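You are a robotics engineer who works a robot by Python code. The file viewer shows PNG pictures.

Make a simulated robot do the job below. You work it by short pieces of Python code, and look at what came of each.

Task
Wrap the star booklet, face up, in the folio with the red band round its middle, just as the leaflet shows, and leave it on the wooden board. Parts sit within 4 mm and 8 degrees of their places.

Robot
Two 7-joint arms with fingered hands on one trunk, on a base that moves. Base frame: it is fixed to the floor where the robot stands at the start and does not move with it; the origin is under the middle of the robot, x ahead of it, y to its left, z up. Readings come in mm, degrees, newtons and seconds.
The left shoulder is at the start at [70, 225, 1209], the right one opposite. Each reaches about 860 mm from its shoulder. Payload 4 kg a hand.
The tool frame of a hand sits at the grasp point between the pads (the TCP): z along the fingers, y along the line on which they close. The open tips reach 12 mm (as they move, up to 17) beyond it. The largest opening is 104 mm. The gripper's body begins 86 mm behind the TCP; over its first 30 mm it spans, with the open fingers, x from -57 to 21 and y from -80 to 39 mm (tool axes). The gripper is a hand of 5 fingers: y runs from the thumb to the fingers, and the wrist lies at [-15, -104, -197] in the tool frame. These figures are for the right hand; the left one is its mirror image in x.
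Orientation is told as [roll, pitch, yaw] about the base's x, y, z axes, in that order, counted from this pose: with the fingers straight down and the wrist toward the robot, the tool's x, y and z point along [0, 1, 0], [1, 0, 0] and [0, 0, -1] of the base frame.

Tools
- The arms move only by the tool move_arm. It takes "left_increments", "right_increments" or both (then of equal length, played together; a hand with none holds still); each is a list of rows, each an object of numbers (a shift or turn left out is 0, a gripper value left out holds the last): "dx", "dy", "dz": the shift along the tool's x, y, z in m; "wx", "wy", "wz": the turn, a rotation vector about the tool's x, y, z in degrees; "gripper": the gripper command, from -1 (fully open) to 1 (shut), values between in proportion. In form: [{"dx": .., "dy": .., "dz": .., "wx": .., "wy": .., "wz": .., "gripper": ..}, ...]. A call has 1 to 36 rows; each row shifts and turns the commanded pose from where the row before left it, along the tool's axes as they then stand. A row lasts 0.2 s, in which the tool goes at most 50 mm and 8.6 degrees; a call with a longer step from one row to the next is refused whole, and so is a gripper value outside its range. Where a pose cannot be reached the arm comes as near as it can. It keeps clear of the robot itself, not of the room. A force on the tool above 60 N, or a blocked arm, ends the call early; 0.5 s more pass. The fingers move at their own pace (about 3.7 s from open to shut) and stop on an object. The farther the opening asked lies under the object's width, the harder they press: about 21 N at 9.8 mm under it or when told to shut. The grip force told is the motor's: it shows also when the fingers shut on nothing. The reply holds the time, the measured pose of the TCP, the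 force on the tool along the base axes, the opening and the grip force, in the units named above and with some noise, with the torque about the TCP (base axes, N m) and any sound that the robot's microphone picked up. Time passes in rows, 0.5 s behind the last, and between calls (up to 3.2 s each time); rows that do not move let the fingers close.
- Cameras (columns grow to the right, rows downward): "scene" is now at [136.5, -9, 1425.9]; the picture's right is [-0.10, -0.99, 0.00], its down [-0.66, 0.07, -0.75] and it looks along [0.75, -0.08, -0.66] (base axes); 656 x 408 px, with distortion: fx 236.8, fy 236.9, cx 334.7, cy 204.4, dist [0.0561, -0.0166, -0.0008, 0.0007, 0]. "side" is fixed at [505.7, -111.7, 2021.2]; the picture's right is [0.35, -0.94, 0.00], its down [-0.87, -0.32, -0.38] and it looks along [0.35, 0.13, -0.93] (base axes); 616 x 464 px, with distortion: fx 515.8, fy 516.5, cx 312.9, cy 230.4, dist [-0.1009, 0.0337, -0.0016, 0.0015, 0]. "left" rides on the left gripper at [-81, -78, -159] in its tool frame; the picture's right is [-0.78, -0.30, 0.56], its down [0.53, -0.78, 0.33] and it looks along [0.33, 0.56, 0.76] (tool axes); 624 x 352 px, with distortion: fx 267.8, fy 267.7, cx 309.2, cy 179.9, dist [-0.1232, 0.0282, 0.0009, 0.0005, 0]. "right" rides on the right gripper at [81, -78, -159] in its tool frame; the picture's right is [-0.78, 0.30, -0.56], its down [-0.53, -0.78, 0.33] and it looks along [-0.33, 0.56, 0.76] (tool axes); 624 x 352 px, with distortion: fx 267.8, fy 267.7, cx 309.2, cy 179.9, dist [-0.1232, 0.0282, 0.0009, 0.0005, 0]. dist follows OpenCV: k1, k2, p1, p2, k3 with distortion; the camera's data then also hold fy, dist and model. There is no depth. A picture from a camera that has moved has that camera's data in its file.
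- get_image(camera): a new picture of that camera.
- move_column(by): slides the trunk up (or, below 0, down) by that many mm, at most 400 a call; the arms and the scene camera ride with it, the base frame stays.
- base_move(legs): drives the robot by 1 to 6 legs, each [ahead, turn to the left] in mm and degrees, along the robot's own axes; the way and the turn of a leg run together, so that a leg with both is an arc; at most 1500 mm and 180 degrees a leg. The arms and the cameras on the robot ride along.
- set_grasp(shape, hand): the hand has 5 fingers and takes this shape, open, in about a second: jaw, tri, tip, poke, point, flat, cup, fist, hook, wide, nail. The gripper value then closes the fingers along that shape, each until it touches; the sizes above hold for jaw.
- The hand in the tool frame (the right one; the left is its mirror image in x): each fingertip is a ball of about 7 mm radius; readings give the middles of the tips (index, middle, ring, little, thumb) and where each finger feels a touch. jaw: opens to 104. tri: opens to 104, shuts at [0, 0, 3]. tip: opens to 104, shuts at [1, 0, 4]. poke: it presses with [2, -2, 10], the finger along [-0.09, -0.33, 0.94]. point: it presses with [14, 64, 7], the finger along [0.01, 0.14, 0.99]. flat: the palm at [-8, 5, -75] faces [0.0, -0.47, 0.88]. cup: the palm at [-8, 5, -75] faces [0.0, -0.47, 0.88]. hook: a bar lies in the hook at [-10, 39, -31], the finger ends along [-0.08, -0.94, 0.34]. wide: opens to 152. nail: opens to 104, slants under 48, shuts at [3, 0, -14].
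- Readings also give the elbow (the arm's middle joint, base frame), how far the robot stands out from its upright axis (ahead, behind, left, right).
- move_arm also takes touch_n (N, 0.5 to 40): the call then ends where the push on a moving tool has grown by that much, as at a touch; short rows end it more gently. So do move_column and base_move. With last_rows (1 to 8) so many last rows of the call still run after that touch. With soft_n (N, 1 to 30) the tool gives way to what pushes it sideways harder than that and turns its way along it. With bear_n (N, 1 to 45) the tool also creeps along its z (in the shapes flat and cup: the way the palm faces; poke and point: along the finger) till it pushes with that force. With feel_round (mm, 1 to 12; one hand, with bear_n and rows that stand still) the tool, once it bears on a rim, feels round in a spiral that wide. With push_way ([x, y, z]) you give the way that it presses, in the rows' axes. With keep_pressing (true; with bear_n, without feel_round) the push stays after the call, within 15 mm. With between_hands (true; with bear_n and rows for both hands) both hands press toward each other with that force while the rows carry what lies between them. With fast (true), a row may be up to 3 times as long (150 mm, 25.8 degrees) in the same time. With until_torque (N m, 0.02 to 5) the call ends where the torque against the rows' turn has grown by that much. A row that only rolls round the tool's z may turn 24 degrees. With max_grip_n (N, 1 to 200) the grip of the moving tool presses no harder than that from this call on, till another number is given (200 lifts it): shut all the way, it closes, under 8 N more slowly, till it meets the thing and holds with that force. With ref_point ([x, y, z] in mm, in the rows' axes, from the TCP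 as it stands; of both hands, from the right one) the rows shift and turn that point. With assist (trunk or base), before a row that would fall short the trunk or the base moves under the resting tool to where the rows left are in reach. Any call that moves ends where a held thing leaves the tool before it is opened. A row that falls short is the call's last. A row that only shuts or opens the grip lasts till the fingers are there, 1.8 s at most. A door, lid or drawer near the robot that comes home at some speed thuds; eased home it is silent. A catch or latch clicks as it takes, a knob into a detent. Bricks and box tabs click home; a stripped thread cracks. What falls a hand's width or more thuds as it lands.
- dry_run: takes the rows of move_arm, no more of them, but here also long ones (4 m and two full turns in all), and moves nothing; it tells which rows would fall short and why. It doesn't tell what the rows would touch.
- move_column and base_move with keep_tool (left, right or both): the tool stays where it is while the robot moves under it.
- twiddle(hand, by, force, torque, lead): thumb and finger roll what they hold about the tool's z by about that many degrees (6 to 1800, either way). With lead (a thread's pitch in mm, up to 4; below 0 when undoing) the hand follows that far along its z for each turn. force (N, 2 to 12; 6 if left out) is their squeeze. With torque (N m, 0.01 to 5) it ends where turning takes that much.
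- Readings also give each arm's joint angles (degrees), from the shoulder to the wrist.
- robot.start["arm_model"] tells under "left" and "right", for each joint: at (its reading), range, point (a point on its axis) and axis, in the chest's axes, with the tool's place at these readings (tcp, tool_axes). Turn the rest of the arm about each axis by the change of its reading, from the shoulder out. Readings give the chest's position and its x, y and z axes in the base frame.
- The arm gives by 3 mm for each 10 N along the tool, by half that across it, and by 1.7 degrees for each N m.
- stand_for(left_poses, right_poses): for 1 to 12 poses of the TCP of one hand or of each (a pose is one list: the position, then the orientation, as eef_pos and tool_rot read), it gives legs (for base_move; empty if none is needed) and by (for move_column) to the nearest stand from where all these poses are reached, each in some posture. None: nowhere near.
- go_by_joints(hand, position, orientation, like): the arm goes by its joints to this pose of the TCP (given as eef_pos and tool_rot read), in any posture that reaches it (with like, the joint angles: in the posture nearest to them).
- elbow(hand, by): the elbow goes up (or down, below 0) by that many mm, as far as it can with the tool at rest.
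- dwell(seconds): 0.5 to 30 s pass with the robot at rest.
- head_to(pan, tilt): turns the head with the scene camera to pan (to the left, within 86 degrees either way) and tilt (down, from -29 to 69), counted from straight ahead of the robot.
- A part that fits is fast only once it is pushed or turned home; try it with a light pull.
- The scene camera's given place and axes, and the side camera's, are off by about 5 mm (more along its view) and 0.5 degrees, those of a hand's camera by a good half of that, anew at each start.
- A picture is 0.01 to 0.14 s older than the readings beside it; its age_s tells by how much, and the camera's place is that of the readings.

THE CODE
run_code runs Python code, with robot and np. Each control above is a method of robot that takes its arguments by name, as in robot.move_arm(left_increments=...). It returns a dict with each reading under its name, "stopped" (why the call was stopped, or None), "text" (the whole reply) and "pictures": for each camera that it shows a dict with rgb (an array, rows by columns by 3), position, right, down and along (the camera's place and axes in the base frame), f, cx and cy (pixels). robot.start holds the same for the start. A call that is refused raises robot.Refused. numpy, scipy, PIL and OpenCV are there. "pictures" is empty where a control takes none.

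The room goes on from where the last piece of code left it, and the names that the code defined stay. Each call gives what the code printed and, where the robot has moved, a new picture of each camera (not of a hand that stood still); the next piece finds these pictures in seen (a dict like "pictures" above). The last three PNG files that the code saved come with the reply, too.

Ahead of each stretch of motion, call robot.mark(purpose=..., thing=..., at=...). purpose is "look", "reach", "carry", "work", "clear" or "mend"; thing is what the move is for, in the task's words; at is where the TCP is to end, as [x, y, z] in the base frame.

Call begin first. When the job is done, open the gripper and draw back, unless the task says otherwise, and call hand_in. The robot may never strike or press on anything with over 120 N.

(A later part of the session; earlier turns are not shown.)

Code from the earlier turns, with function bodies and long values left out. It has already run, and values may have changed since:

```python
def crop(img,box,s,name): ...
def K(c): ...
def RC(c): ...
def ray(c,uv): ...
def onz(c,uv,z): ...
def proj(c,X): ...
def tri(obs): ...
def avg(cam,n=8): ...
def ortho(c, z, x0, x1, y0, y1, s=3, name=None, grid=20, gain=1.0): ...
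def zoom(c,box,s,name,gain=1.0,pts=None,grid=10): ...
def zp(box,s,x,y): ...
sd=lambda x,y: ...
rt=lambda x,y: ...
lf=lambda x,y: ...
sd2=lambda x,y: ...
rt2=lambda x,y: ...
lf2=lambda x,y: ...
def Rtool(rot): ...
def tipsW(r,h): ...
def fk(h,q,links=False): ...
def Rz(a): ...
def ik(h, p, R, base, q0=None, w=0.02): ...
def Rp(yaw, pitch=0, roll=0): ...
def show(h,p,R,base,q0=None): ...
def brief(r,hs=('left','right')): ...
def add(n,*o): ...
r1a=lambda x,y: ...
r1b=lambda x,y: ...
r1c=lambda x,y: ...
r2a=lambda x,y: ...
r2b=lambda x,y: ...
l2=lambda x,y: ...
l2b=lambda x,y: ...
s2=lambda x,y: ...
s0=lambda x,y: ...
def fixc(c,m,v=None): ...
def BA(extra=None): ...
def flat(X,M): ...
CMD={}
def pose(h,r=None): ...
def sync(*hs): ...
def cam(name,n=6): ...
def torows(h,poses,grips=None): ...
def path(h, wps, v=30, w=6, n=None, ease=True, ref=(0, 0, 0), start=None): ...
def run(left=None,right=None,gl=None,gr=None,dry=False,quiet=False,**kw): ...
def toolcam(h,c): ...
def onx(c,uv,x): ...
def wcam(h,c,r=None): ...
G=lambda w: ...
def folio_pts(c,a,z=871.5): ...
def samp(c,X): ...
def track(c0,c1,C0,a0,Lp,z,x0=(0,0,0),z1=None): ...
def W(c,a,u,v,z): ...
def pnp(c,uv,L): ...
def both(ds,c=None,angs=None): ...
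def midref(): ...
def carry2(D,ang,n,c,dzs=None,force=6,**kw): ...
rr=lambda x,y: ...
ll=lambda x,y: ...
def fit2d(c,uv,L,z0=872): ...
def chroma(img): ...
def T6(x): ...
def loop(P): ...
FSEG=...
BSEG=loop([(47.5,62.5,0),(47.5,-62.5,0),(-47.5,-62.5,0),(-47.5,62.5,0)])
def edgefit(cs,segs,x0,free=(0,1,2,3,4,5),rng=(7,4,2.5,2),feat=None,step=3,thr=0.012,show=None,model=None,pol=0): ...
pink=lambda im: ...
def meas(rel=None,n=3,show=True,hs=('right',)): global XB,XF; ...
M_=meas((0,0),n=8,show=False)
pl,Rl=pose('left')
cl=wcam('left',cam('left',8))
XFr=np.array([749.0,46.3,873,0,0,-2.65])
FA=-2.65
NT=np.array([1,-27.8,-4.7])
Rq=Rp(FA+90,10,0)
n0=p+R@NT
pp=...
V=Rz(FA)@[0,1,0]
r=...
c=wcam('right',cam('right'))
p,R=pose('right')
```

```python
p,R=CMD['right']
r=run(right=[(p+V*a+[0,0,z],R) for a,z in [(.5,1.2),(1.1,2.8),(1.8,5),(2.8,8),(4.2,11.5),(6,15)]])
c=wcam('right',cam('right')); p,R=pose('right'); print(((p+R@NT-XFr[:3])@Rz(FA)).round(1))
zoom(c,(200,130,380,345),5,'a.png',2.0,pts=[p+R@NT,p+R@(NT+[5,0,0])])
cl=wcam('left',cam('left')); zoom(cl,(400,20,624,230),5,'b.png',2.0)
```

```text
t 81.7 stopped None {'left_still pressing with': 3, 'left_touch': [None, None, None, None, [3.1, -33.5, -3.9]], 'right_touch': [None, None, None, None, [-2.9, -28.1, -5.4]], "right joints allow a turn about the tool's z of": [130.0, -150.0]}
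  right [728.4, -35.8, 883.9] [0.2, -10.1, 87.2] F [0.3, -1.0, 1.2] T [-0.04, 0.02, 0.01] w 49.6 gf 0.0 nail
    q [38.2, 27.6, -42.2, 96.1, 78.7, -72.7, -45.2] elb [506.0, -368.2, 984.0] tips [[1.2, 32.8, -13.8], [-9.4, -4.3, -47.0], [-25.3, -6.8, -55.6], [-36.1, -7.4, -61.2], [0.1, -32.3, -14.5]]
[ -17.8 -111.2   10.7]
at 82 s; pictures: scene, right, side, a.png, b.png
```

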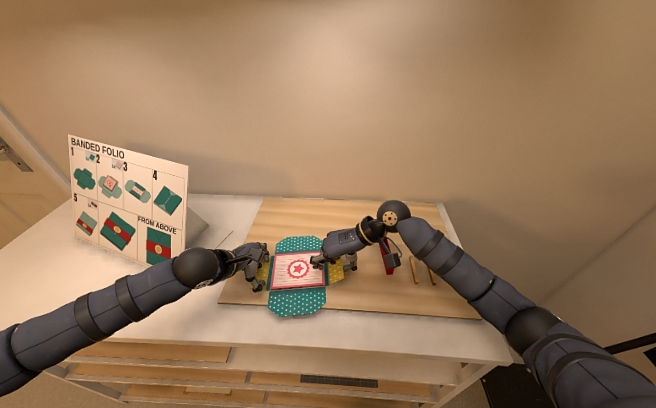

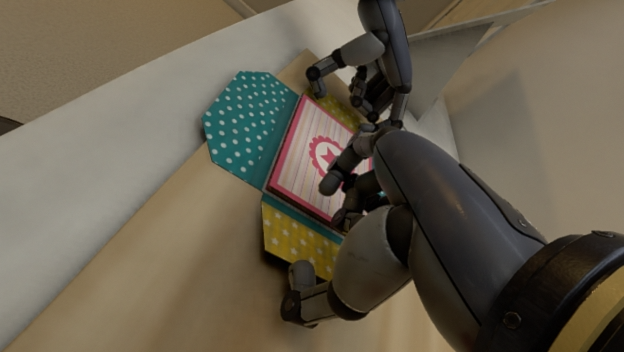

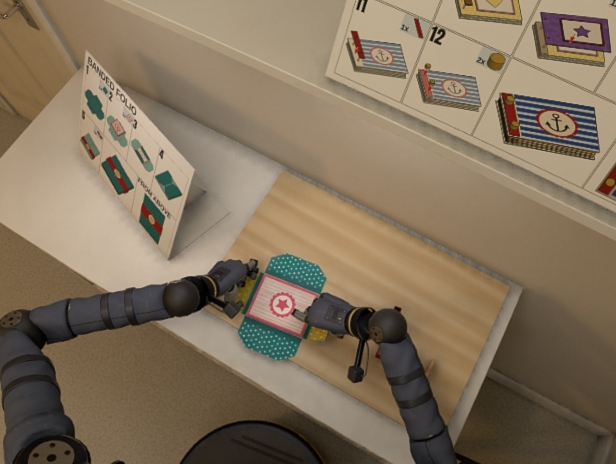

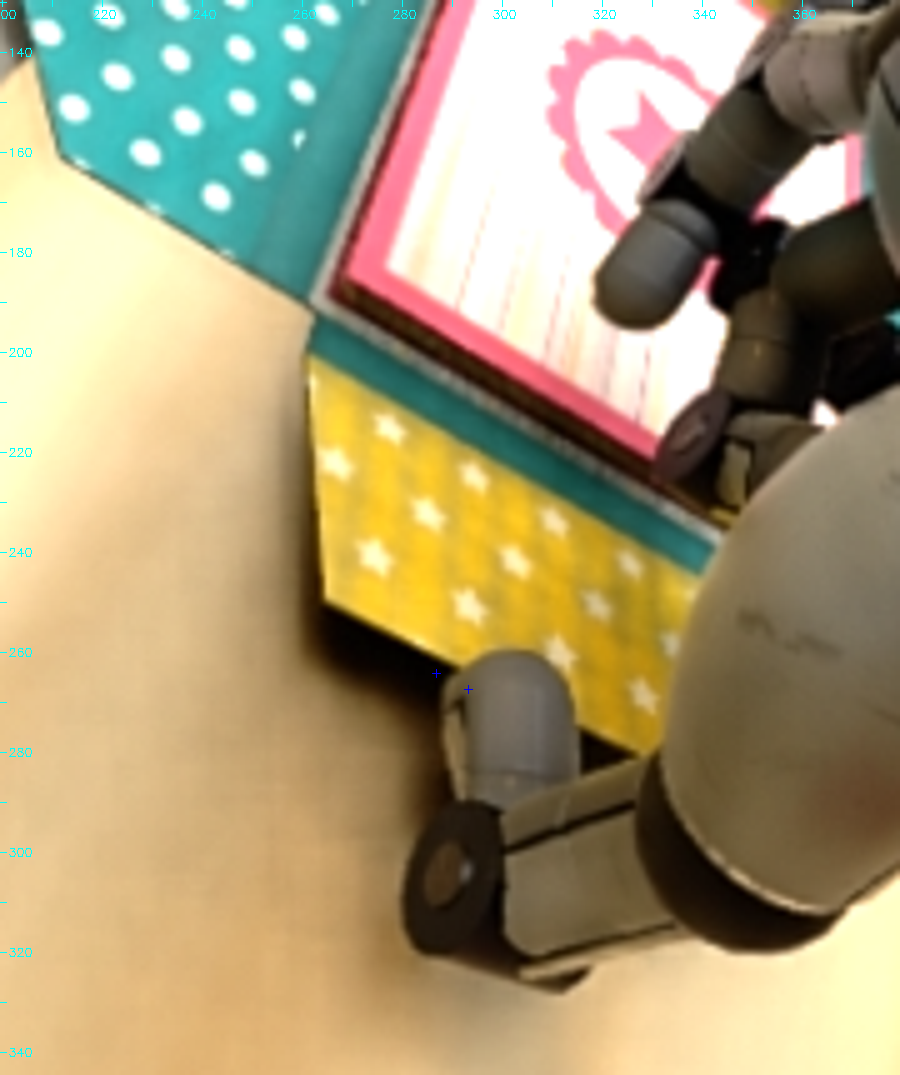

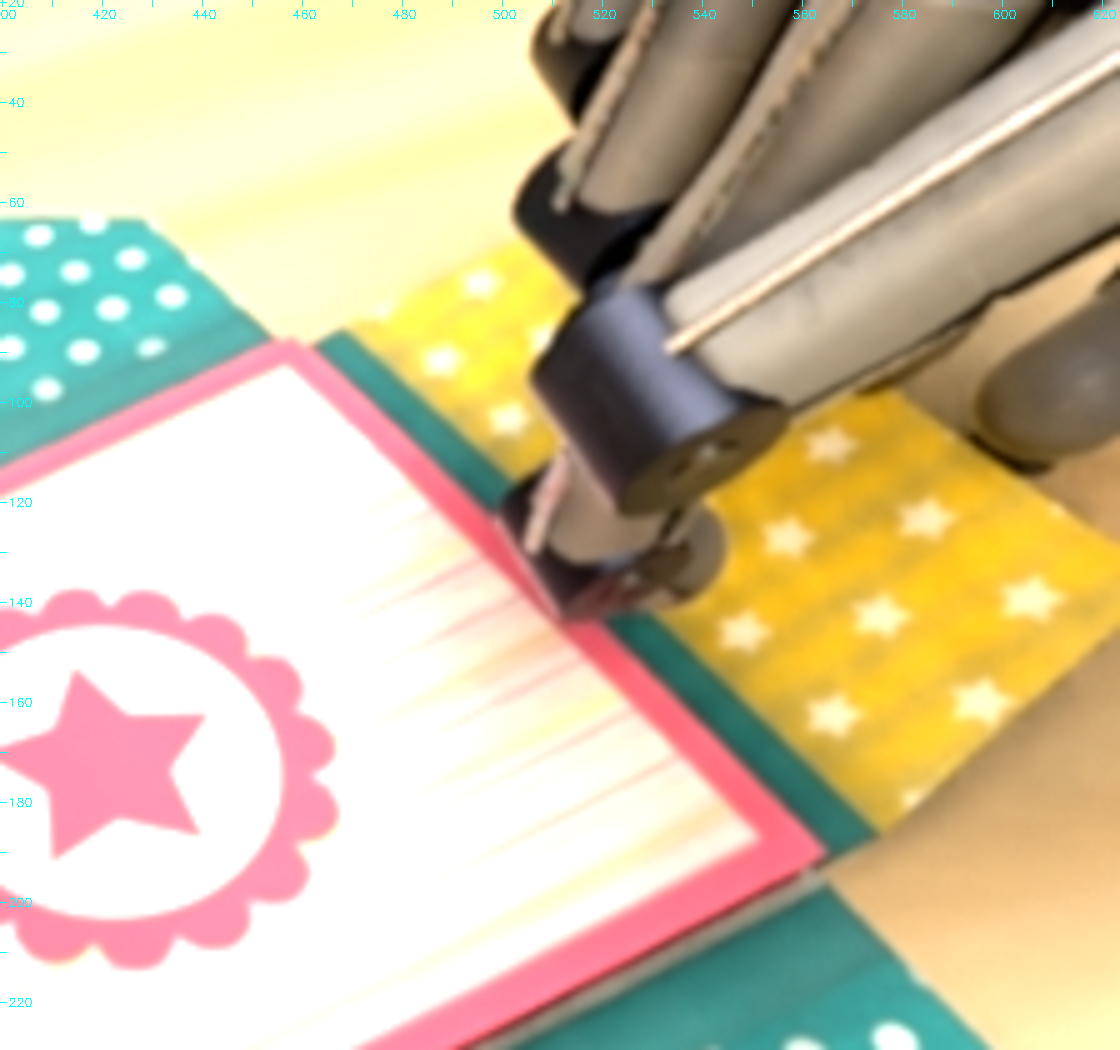

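```python
FL={'R':dict(d=(0,-1),h=70,s=8.3,L=43,w0=52.5,w1=44,k=0),'L':dict(d=(0,1),h=70,s=8.3,L=43,w0=52.5,w1=44,k=0),
    'F':dict(d=(1,0),h=54.5,s=10.5,L=54,w0=70,w1=40,k=31),'N':dict(d=(-1,0),h=54.5,s=10.5,L=54,w0=70,w1=40,k=31)}
def flapseg(k,a1,a2,hinge=True):
    f=FL[k]; d=np.r_[f['d'],0.]; t=np.array([-d[1],d[0],0]); z=np.array([0,0,1.])
    e1=d*np.cos(np.radians(a1))+z*np.sin(np.radians(a1)); e2=d*np.cos(np.radians(a2))+z*np.sin(np.radians(a2))
    A=d*f['h']; B=A+e1*f['s']; C=B+e2*f['k']; D=B+e2*f['L']; w0,w1=f['w0']*t,f['w1']*t
    S=[(D+w1,D-w1),(C+w0,D+w1),(C-w0,D-w1),(B+w0,B-w0),(A+w0,B+w0),(A-w0,B-w0)]
    if f['k']: S+=[(B+w0,C+w0),(B-w0,C-w0)]
    if hinge: S+=[(A+w0,A-w0)]
    return np.array(S)
def fitflap(cs,xf,k,a0,show=None,rng=(8,5,3,2)):
    m=lambda a:flapseg(k,a[0],a[1])@Rz(xf[5]).T+xf[:3]
    return edgefit(cs,None,a0,free=(0,1),model=m,show=show,rng=rng,step=2)
def fitbase(c,x0,flat='FNL',show=None):
    S=np.concatenate([flapseg(k,0,0) for k in flat]); best=None
    for d in [(0,0),(4,0),(-4,0),(0,4),(0,-4)]:
        x,q=edgefit(c,S,np.array(x0)+np.r_[d,0,0,0,0],free=(0,1,2,5))
        if best is None or q[0]>best[1][0]: best=(x,q)
    if show: edgefit(c,S,best[0],free=(0,1,2,5),rng=(2,),show=show)
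    return best
xl,q=fitbase(cl,[748,55,870,0,0,-2]); print(xl,q)
xr,q=fitbase(c,[750,55,874,0,0,-2],show='b.png'); print(xr,q)
print(fitflap(cl,xl,'R',(15,17),'a.png'),fitflap(c,xr,'R',(15,17),'c.png'))
print(edgefit(cl,BSEG,xl+[0,0,6,0,0,0],feat=pink,pol=-1,rng=(4,3,2),thr=.04))
print(((p+R@NT-xr[:3])@Rz(xr[5])).round(1))
```

```text
[750.76  53.13 870.11   0.     0.    -1.27] (176, 442, 0.3)
[749.19  51.61 876.31   0.     0.    -1.07] (126, 442, 0.81)
(array([-28.1 ,  31.88]), (55, 191, 1.44)) (array([14.84, 18.81]), (86, 191, 0.19))
(array([748.59,  52.64, 877.28,  -0.04,  -0.17,  -1.2 ]), (140, 140, 0.03))
[ -21.  -115.9    7.3]
at 82 s; pictures: b.png, a.png, c.png
```

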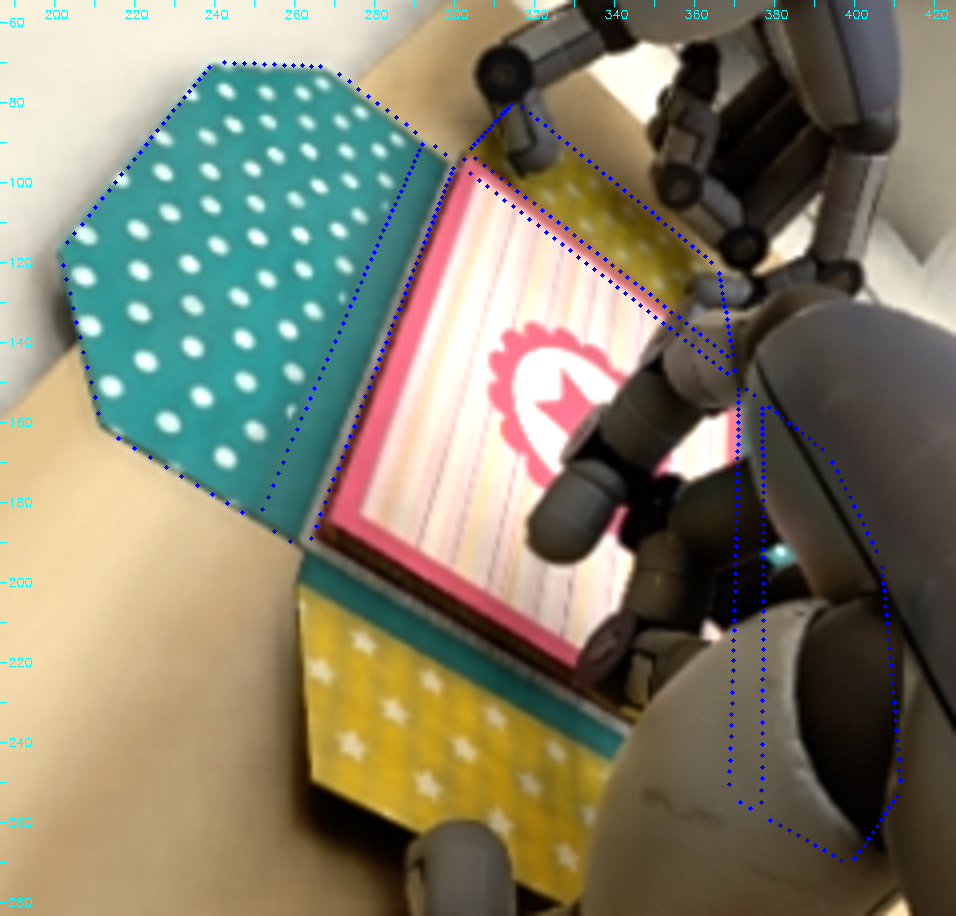

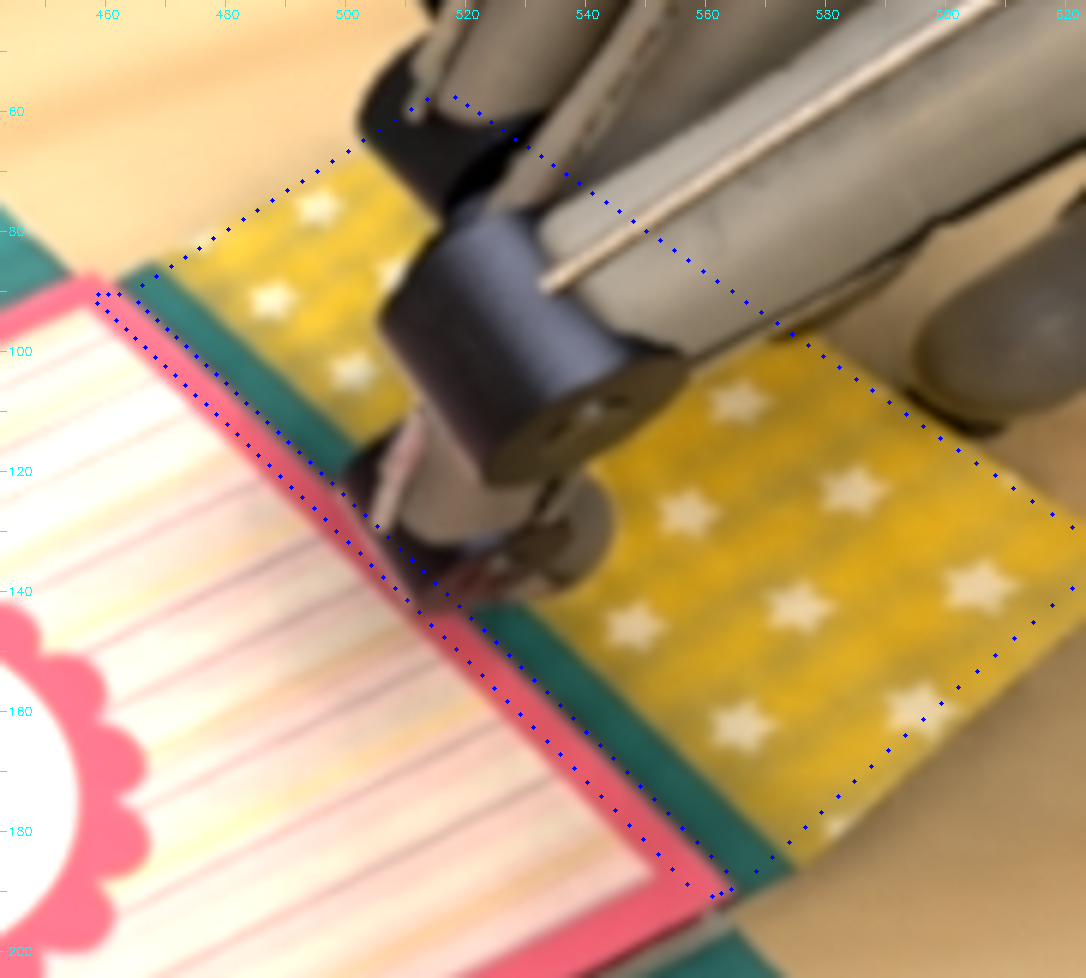

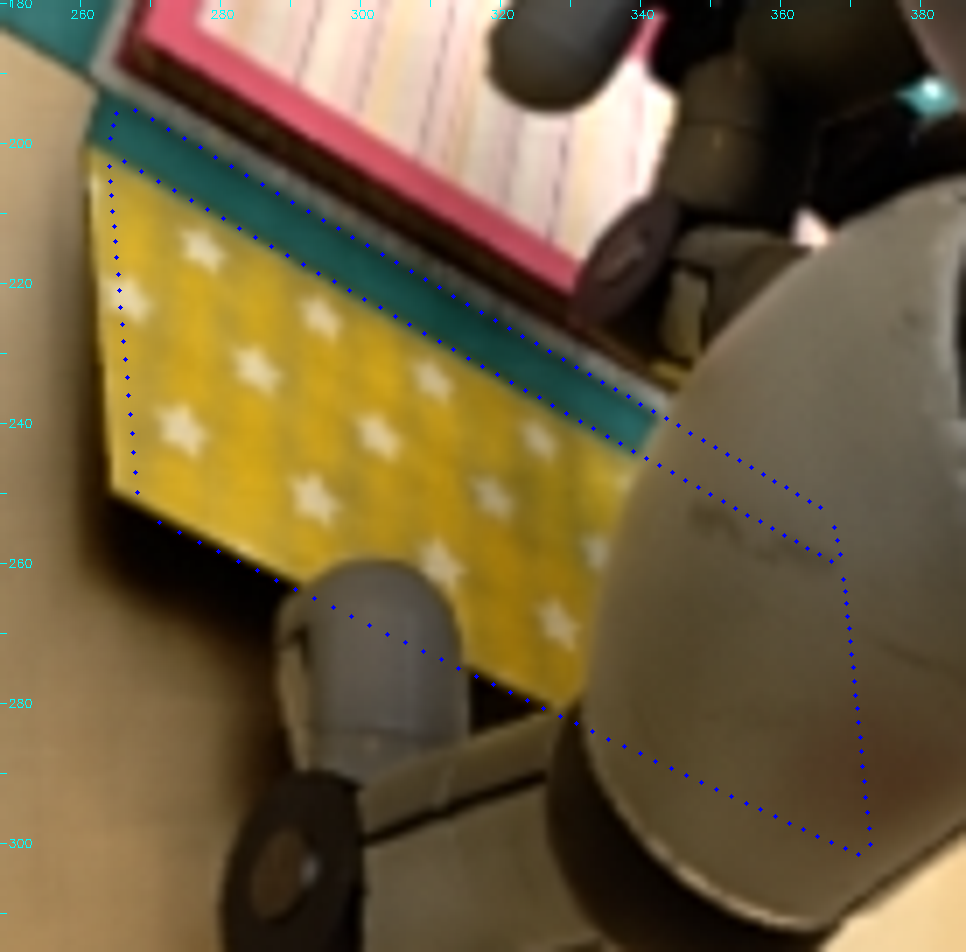

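```python
FA=-1.3; V=Rz(FA)@[0,1,0]; U=Rz(FA)@[1,0,0]; Z=np.array([0,0,1.])
p,R=CMD['right']; O=p+V*119-Z*14.7   # TCP pose that puts the nail at folio middle, board level
def arc(h,rad,angs): return [(h+r_*np.cos(np.radians(a)),0.3+r_*np.sin(np.radians(a))) for a,r_ in zip(angs,rad)]
A=arc(78.3,[42.5,41.8,41.2,41,41,41,41,41,41],[27,34,42,51,60,70,80,90,100])
r=run(right=[(O-V*d+Z*z,R) for d,z in A])
c=wcam('right',cam('right')); zoom(c,(190,130,380,345),5,'a.png',2.2)
cl=wcam('left',cam('left')); zoom(cl,(400,0,624,230),5,'b.png',2.0)
```

```text
t 84.1 stopped None {'left_still pressing with': 3, 'left_touch': [None, None, None, None, [1.7, -35.0, -2.5]], 'right_touch': [None, None, None, None, [1.3, -26.2, -11.6]], "right joints allow a turn about the tool's z of": [120.0, -150.0]}
  right [729.0, 10.9, 909.7] [0.3, -10.0, 87.2] F [-0.5, -0.7, 0.7] T [0.02, 0.0, -0.02] w 50.1 gf 0.0 nail
    q [42.4, 21.9, -44.8, 96.0, 75.1, -73.6, -38.3] elb [527.1, -333.7, 987.1] tips [[1.2, 32.8, -13.8], [-9.4, -4.3, -47.0], [-25.3, -6.8, -55.6], [-36.1, -7.4, -61.2], [0.7, -33.4, -12.5]]
at 84 s; pictures: scene, right, side, a.png, b.png
```

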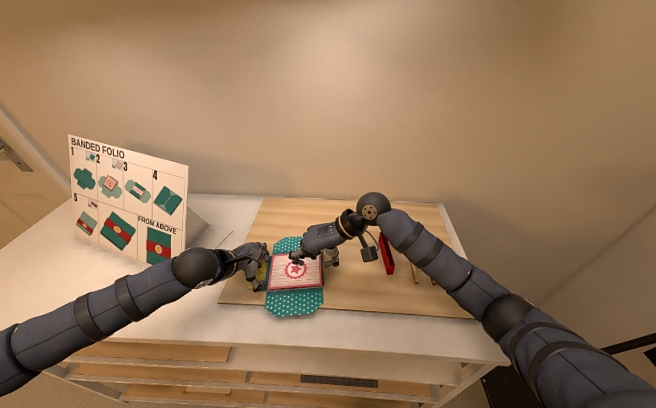

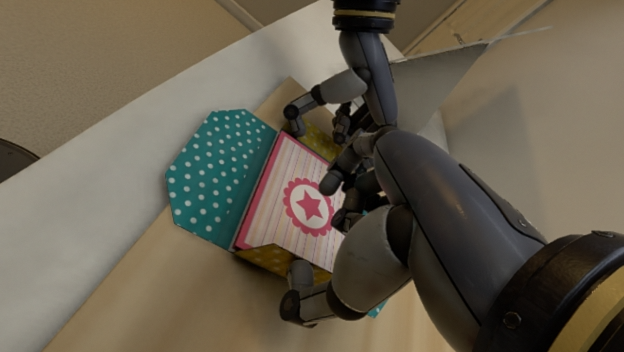

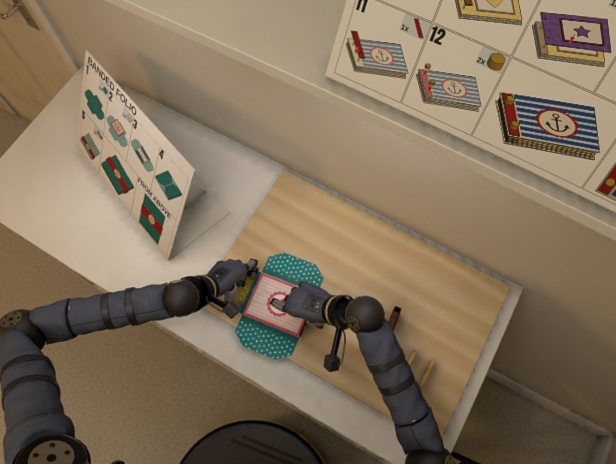

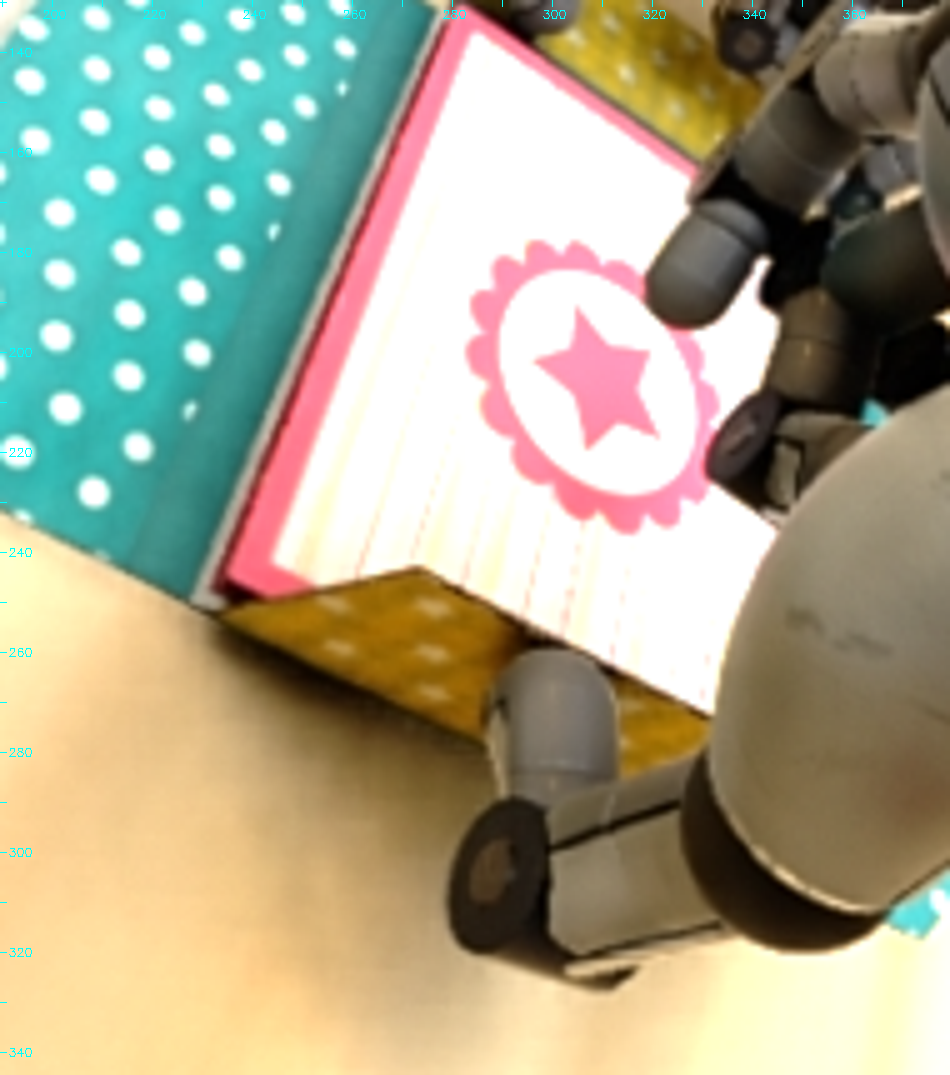

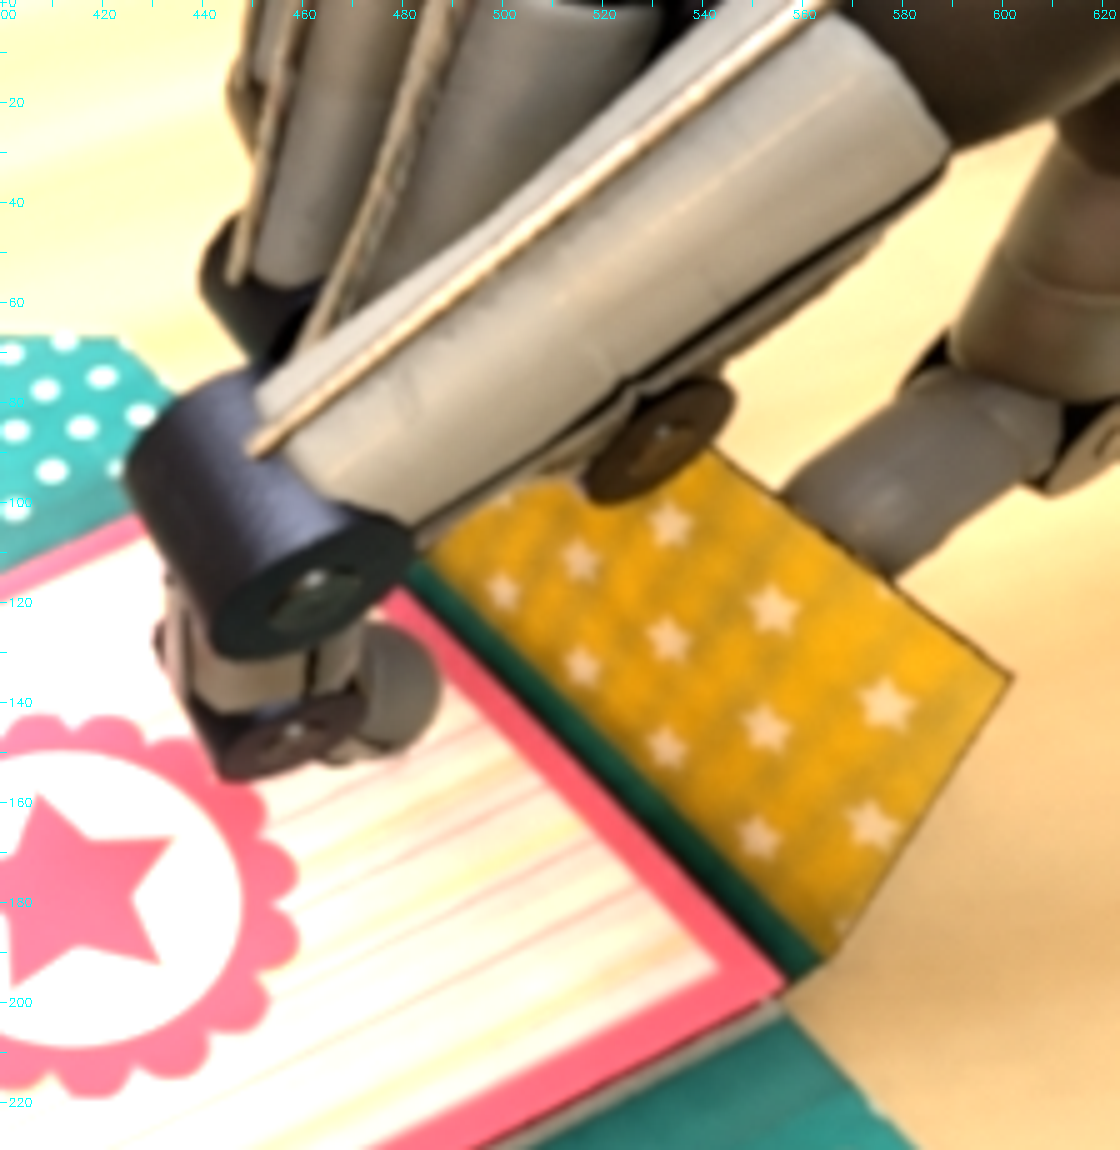

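```python
def fitbook(c,x0,free=(0,1,2,5)):
    best=None
    for d in [(0,0),(3,0),(-3,0),(0,3),(0,-3)]:
        x,q=edgefit(c,BSEG,np.array(x0)+np.r_[d,0,0,0,0],free=free,feat=pink,pol=-1,rng=(5,3,2),thr=.04)
        if best is None or q[0]>best[1][0]: best=(x,q)
    return best
xb,q=fitbook(cl,[748.6,56,877.3,0,0,-1]); print(xb,q)
p,R=CMD['right']; n_=(p+R@NT-xb[:3])@Rz(xb[5]); print(n_)
O=p-V*(n_[1]-1.5)-Z*40.7
way=[(62,40),(53,36.5),(46,31),(42,24.5),(40.5,18),(40.5,13),(40.5,10.5)]
r=run(right=[(O-V*d+Z*z,R) for d,z in way])
c=wcam('right',cam('right')); zoom(c,(190,130,380,345),5,'a.png',2.2)
cl=wcam('left',cam('left')); zoom(cl,(400,0,624,230),5,'b.png',2.0)
```

```text
[748.07  59.31 877.35   0.     0.    -1.27] (126, 140, 0.06)
[-19.83859423 -77.4819704   32.53505738]
t 86.0 stopped None {'left_still pressing with': 3, 'left_touch': [None, None, None, None, [3.0, -35.5, -4.1]], 'right_touch': [None, None, None, None, [-3.2, -27.5, -5.2]], "right joints allow a turn about the tool's z of": [110.0, -140.0]}
  right [730.6, 49.4, 880.6] [0.3, -10.0, 87.2] F [0.6, 0.7, 1.2] T [-0.07, -0.01, 0.01] w 49.8 gf 0.1 nail
    q [41.8, 16.6, -48.1, 90.8, 71.1, -69.9, -39.1] elb [531.9, -303.4, 979.0] tips [[1.2, 32.8, -13.8], [-9.4, -4.3, -47.0], [-25.3, -6.8, -55.6], [-36.1, -7.4, -61.2], [0.7, -31.7, -12.9]]
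at 86 s; pictures: scene, right, side, a.png, b.png
```

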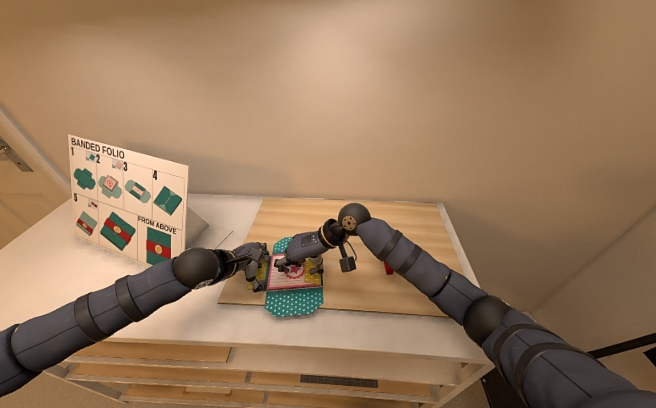

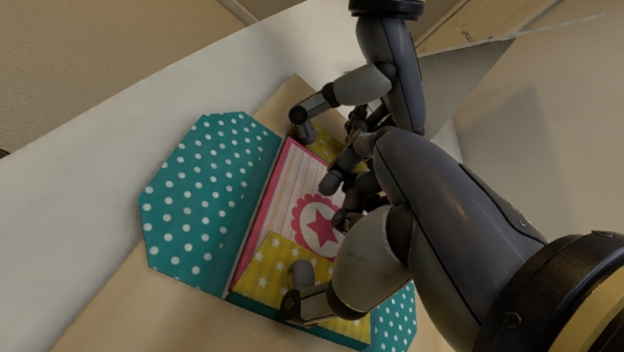

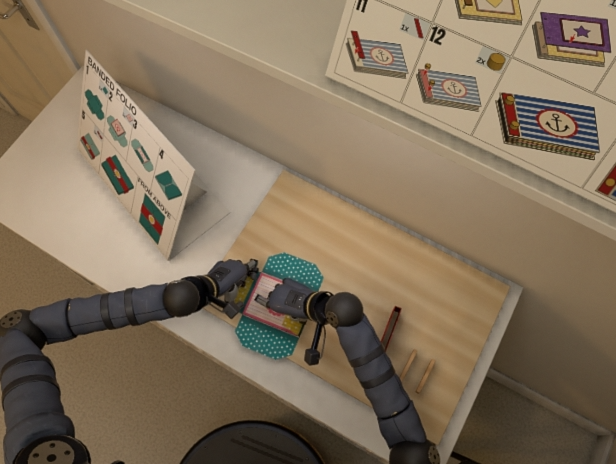

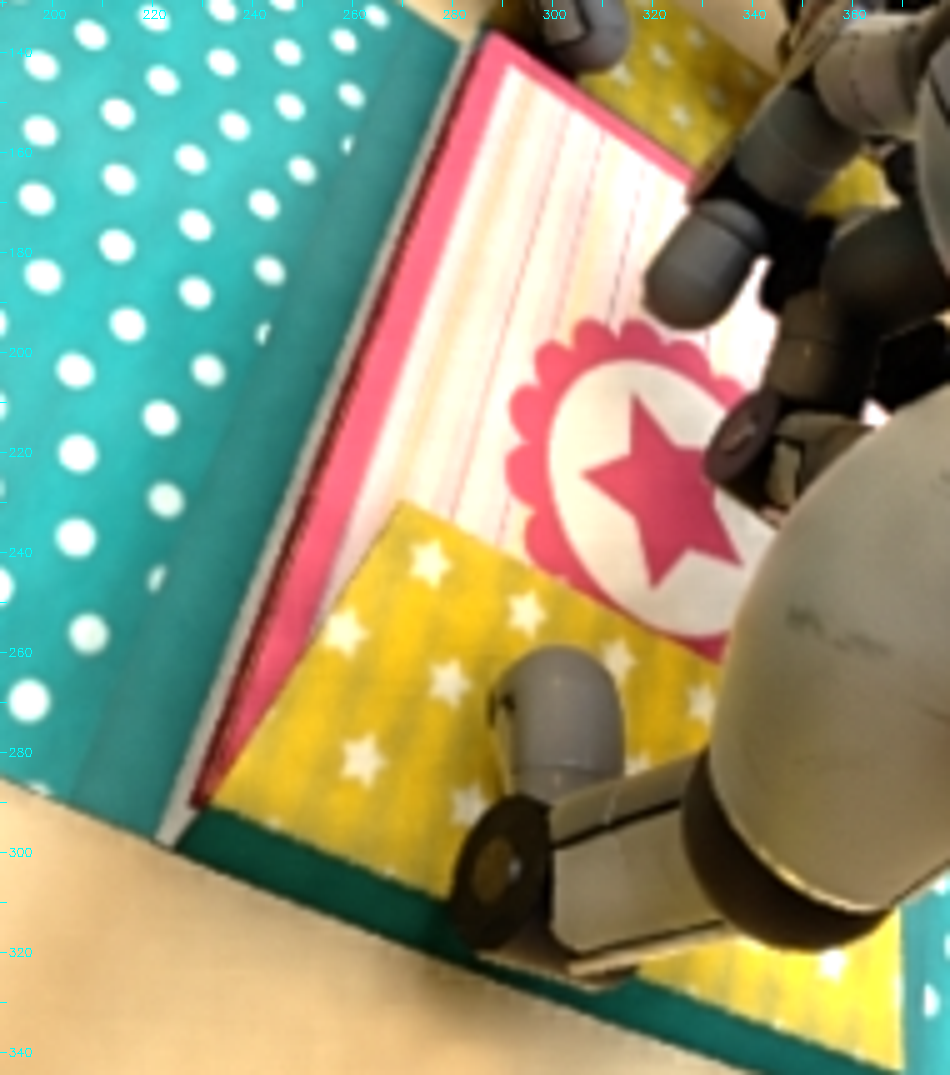

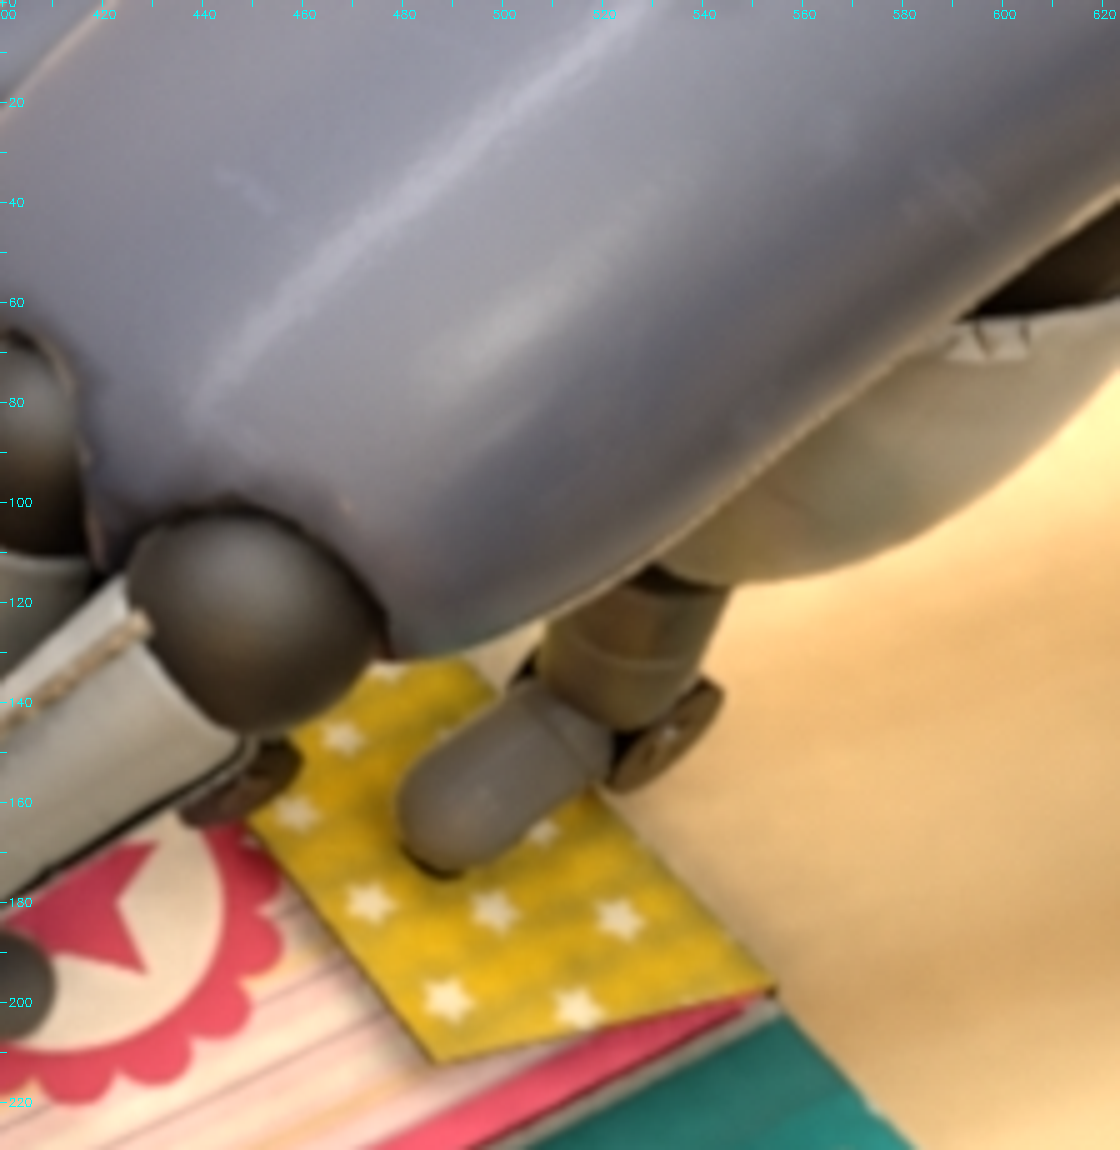

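```python
p,R=CMD['right']
r=run(right=[(p-Z*1.5,R),(p-Z*3,R)]+[(p-Z*3,R)]*4,bear_n=5); sync('right'); p,R=CMD['right']; print((p+R@NT).round(1))
cl=wcam('left',cam('left')); zoom(cl,(400,60,624,260),4,'a.png',2.0)
r=run(right=[(p+Z*z-V*d,R) for d,z in [(0,3),(1,8),(2,13),(4,18)]])
cl=wcam('left',cam('left')); zoom(cl,(400,60,624,260),4,'b.png',2.0)
```

```text
t 87.3 stopped None {'left_mean force': [0.48, 0.0, 2.77], 'left_still pressing with': 3, 'left_touch': [None, None, None, None, [1.9, -35.0, -4.3]], 'right_mean force': [-0.3, -1.11, 5.0], 'right_touch': [None, None, None, None, [-1.4, -34.8, -6.1]], "right joints allow a turn about the tool's z of": [110.0, -140.0]}
  right [729.6, 50.3, 879.0] [0.3, -9.7, 87.2] F [-0.7, -0.2, 4.5] T [-0.15, 0.02, 0.0] w 49.8 gf 0.0 nail
    q [41.7, 16.6, -48.3, 90.7, 70.8, -69.8, -39.2] elb [532.5, -303.4, 980.1] tips [[1.2, 32.8, -13.8], [-9.4, -4.3, -47.0], [-25.3, -6.8, -55.6], [-36.1, -7.4, -61.2], [1.4, -33.1, -12.7]]
[727.2  22.2 879. ]
t 88.6 stopped None {'left_still pressing with': 3, 'left_touch': [None, None, None, None, [2.4, -34.9, -4.4]], 'right_touch': [None, None, None, None, [-2.6, -28.7, -3.5]], "right joints allow a turn about the tool's z of": [120.0, -150.0]}
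  right [729.6, 45.8, 894.3] [0.2, -10.2, 87.1] F [1.1, -0.5, 0.3] T [0.0, 0.0, 0.03] w 50.3 gf 0.1 nail
    q [42.5, 17.3, -47.5, 92.5, 71.7, -71.2, -37.7] elb [532.6, -309.2, 983.4] tips [[1.2, 32.8, -13.8], [-9.4, -4.3, -47.0], [-25.3, -6.8, -55.6], [-36.1, -7.4, -61.2], [1.4, -33.1, -12.7]]
at 89 s; pictures: scene, right, side, a.png, b.png
```

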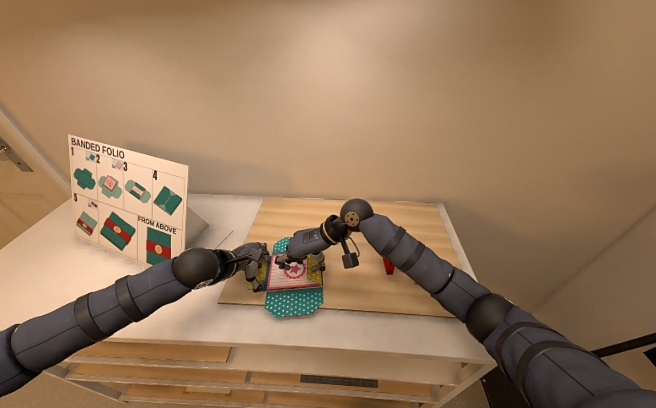

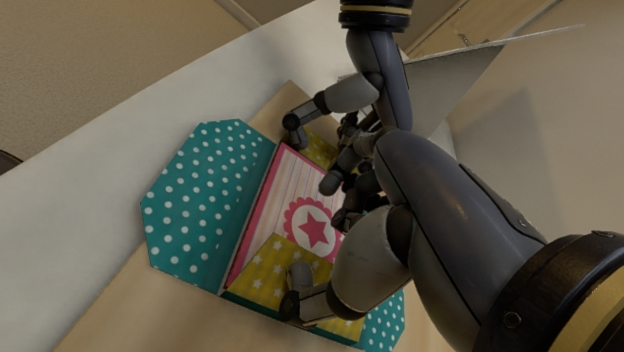

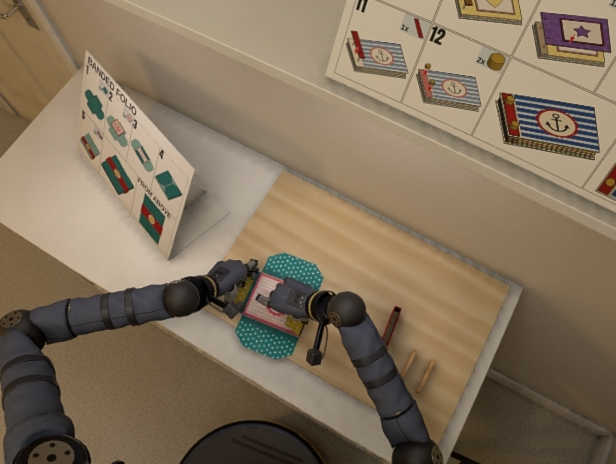

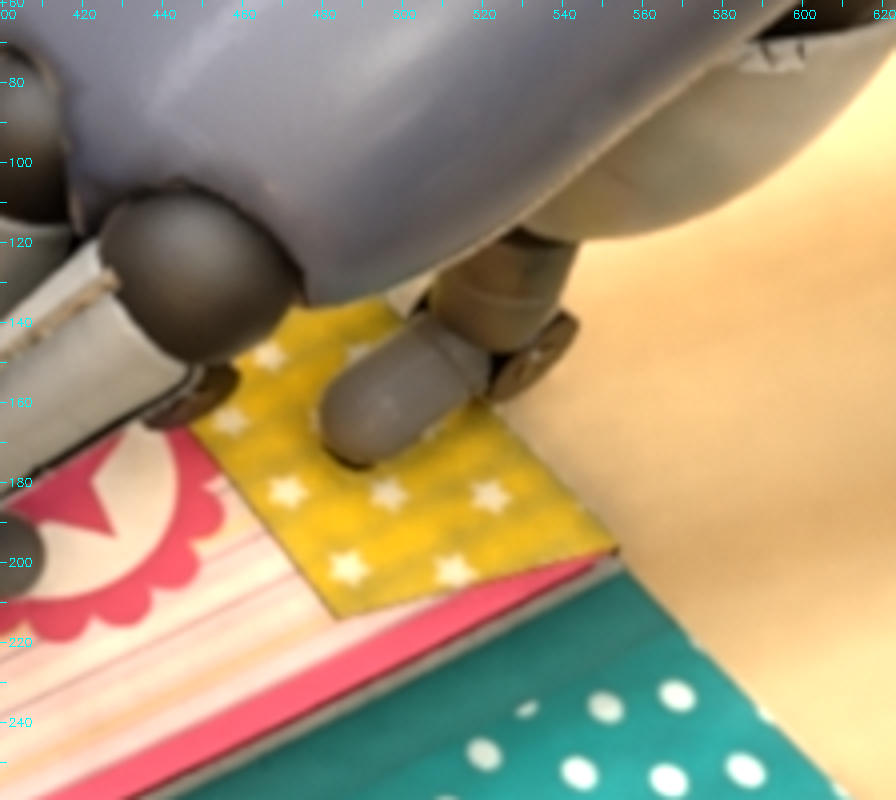

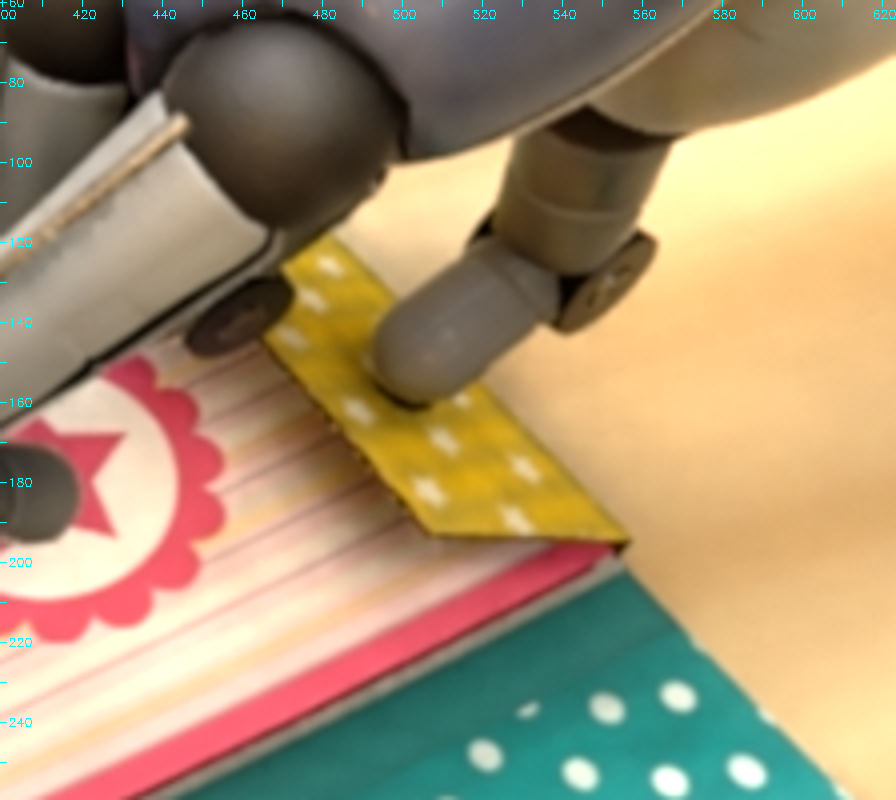

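```python
robot.mark(purpose='clear',thing='right short flap of the folio',at=[730,30,912])
p,R=CMD['right']
r=run(right=[(p+Z*z-V*d,R) for d,z in [(2,5),(5,10),(9,14),(14,17)]])
cl=wcam('left',cam('left')); zoom(cl,(400,20,624,260),4,'b.png',2.0)
c=wcam('right',cam('right')); zoom(c,(190,130,400,352),5,'a.png',2.2)
```

```text
t 89.7 stopped None {'left_still pressing with': 3, 'left_touch': [None, None, None, None, [1.1, -34.5, -4.1]], "right joints allow a turn about the tool's z of": [120.0, -150.0]}
  right [729.2, 32.5, 912.0] [0.2, -10.0, 87.2] F [0.4, -0.3, 0.9] T [0.03, -0.02, 0.0] w 49.9 gf 0.0 nail
    q [43.4, 19.1, -46.1, 94.8, 73.3, -73.0, -36.8] elb [534.4, -316.8, 988.5] tips [[1.2, 32.8, -13.8], [-9.4, -4.3, -47.0], [-25.3, -6.8, -55.6], [-36.1, -7.4, -61.2], [1.4, -33.1, -12.7]]
at 90 s; pictures: scene, right, side, b.png, a.png
```

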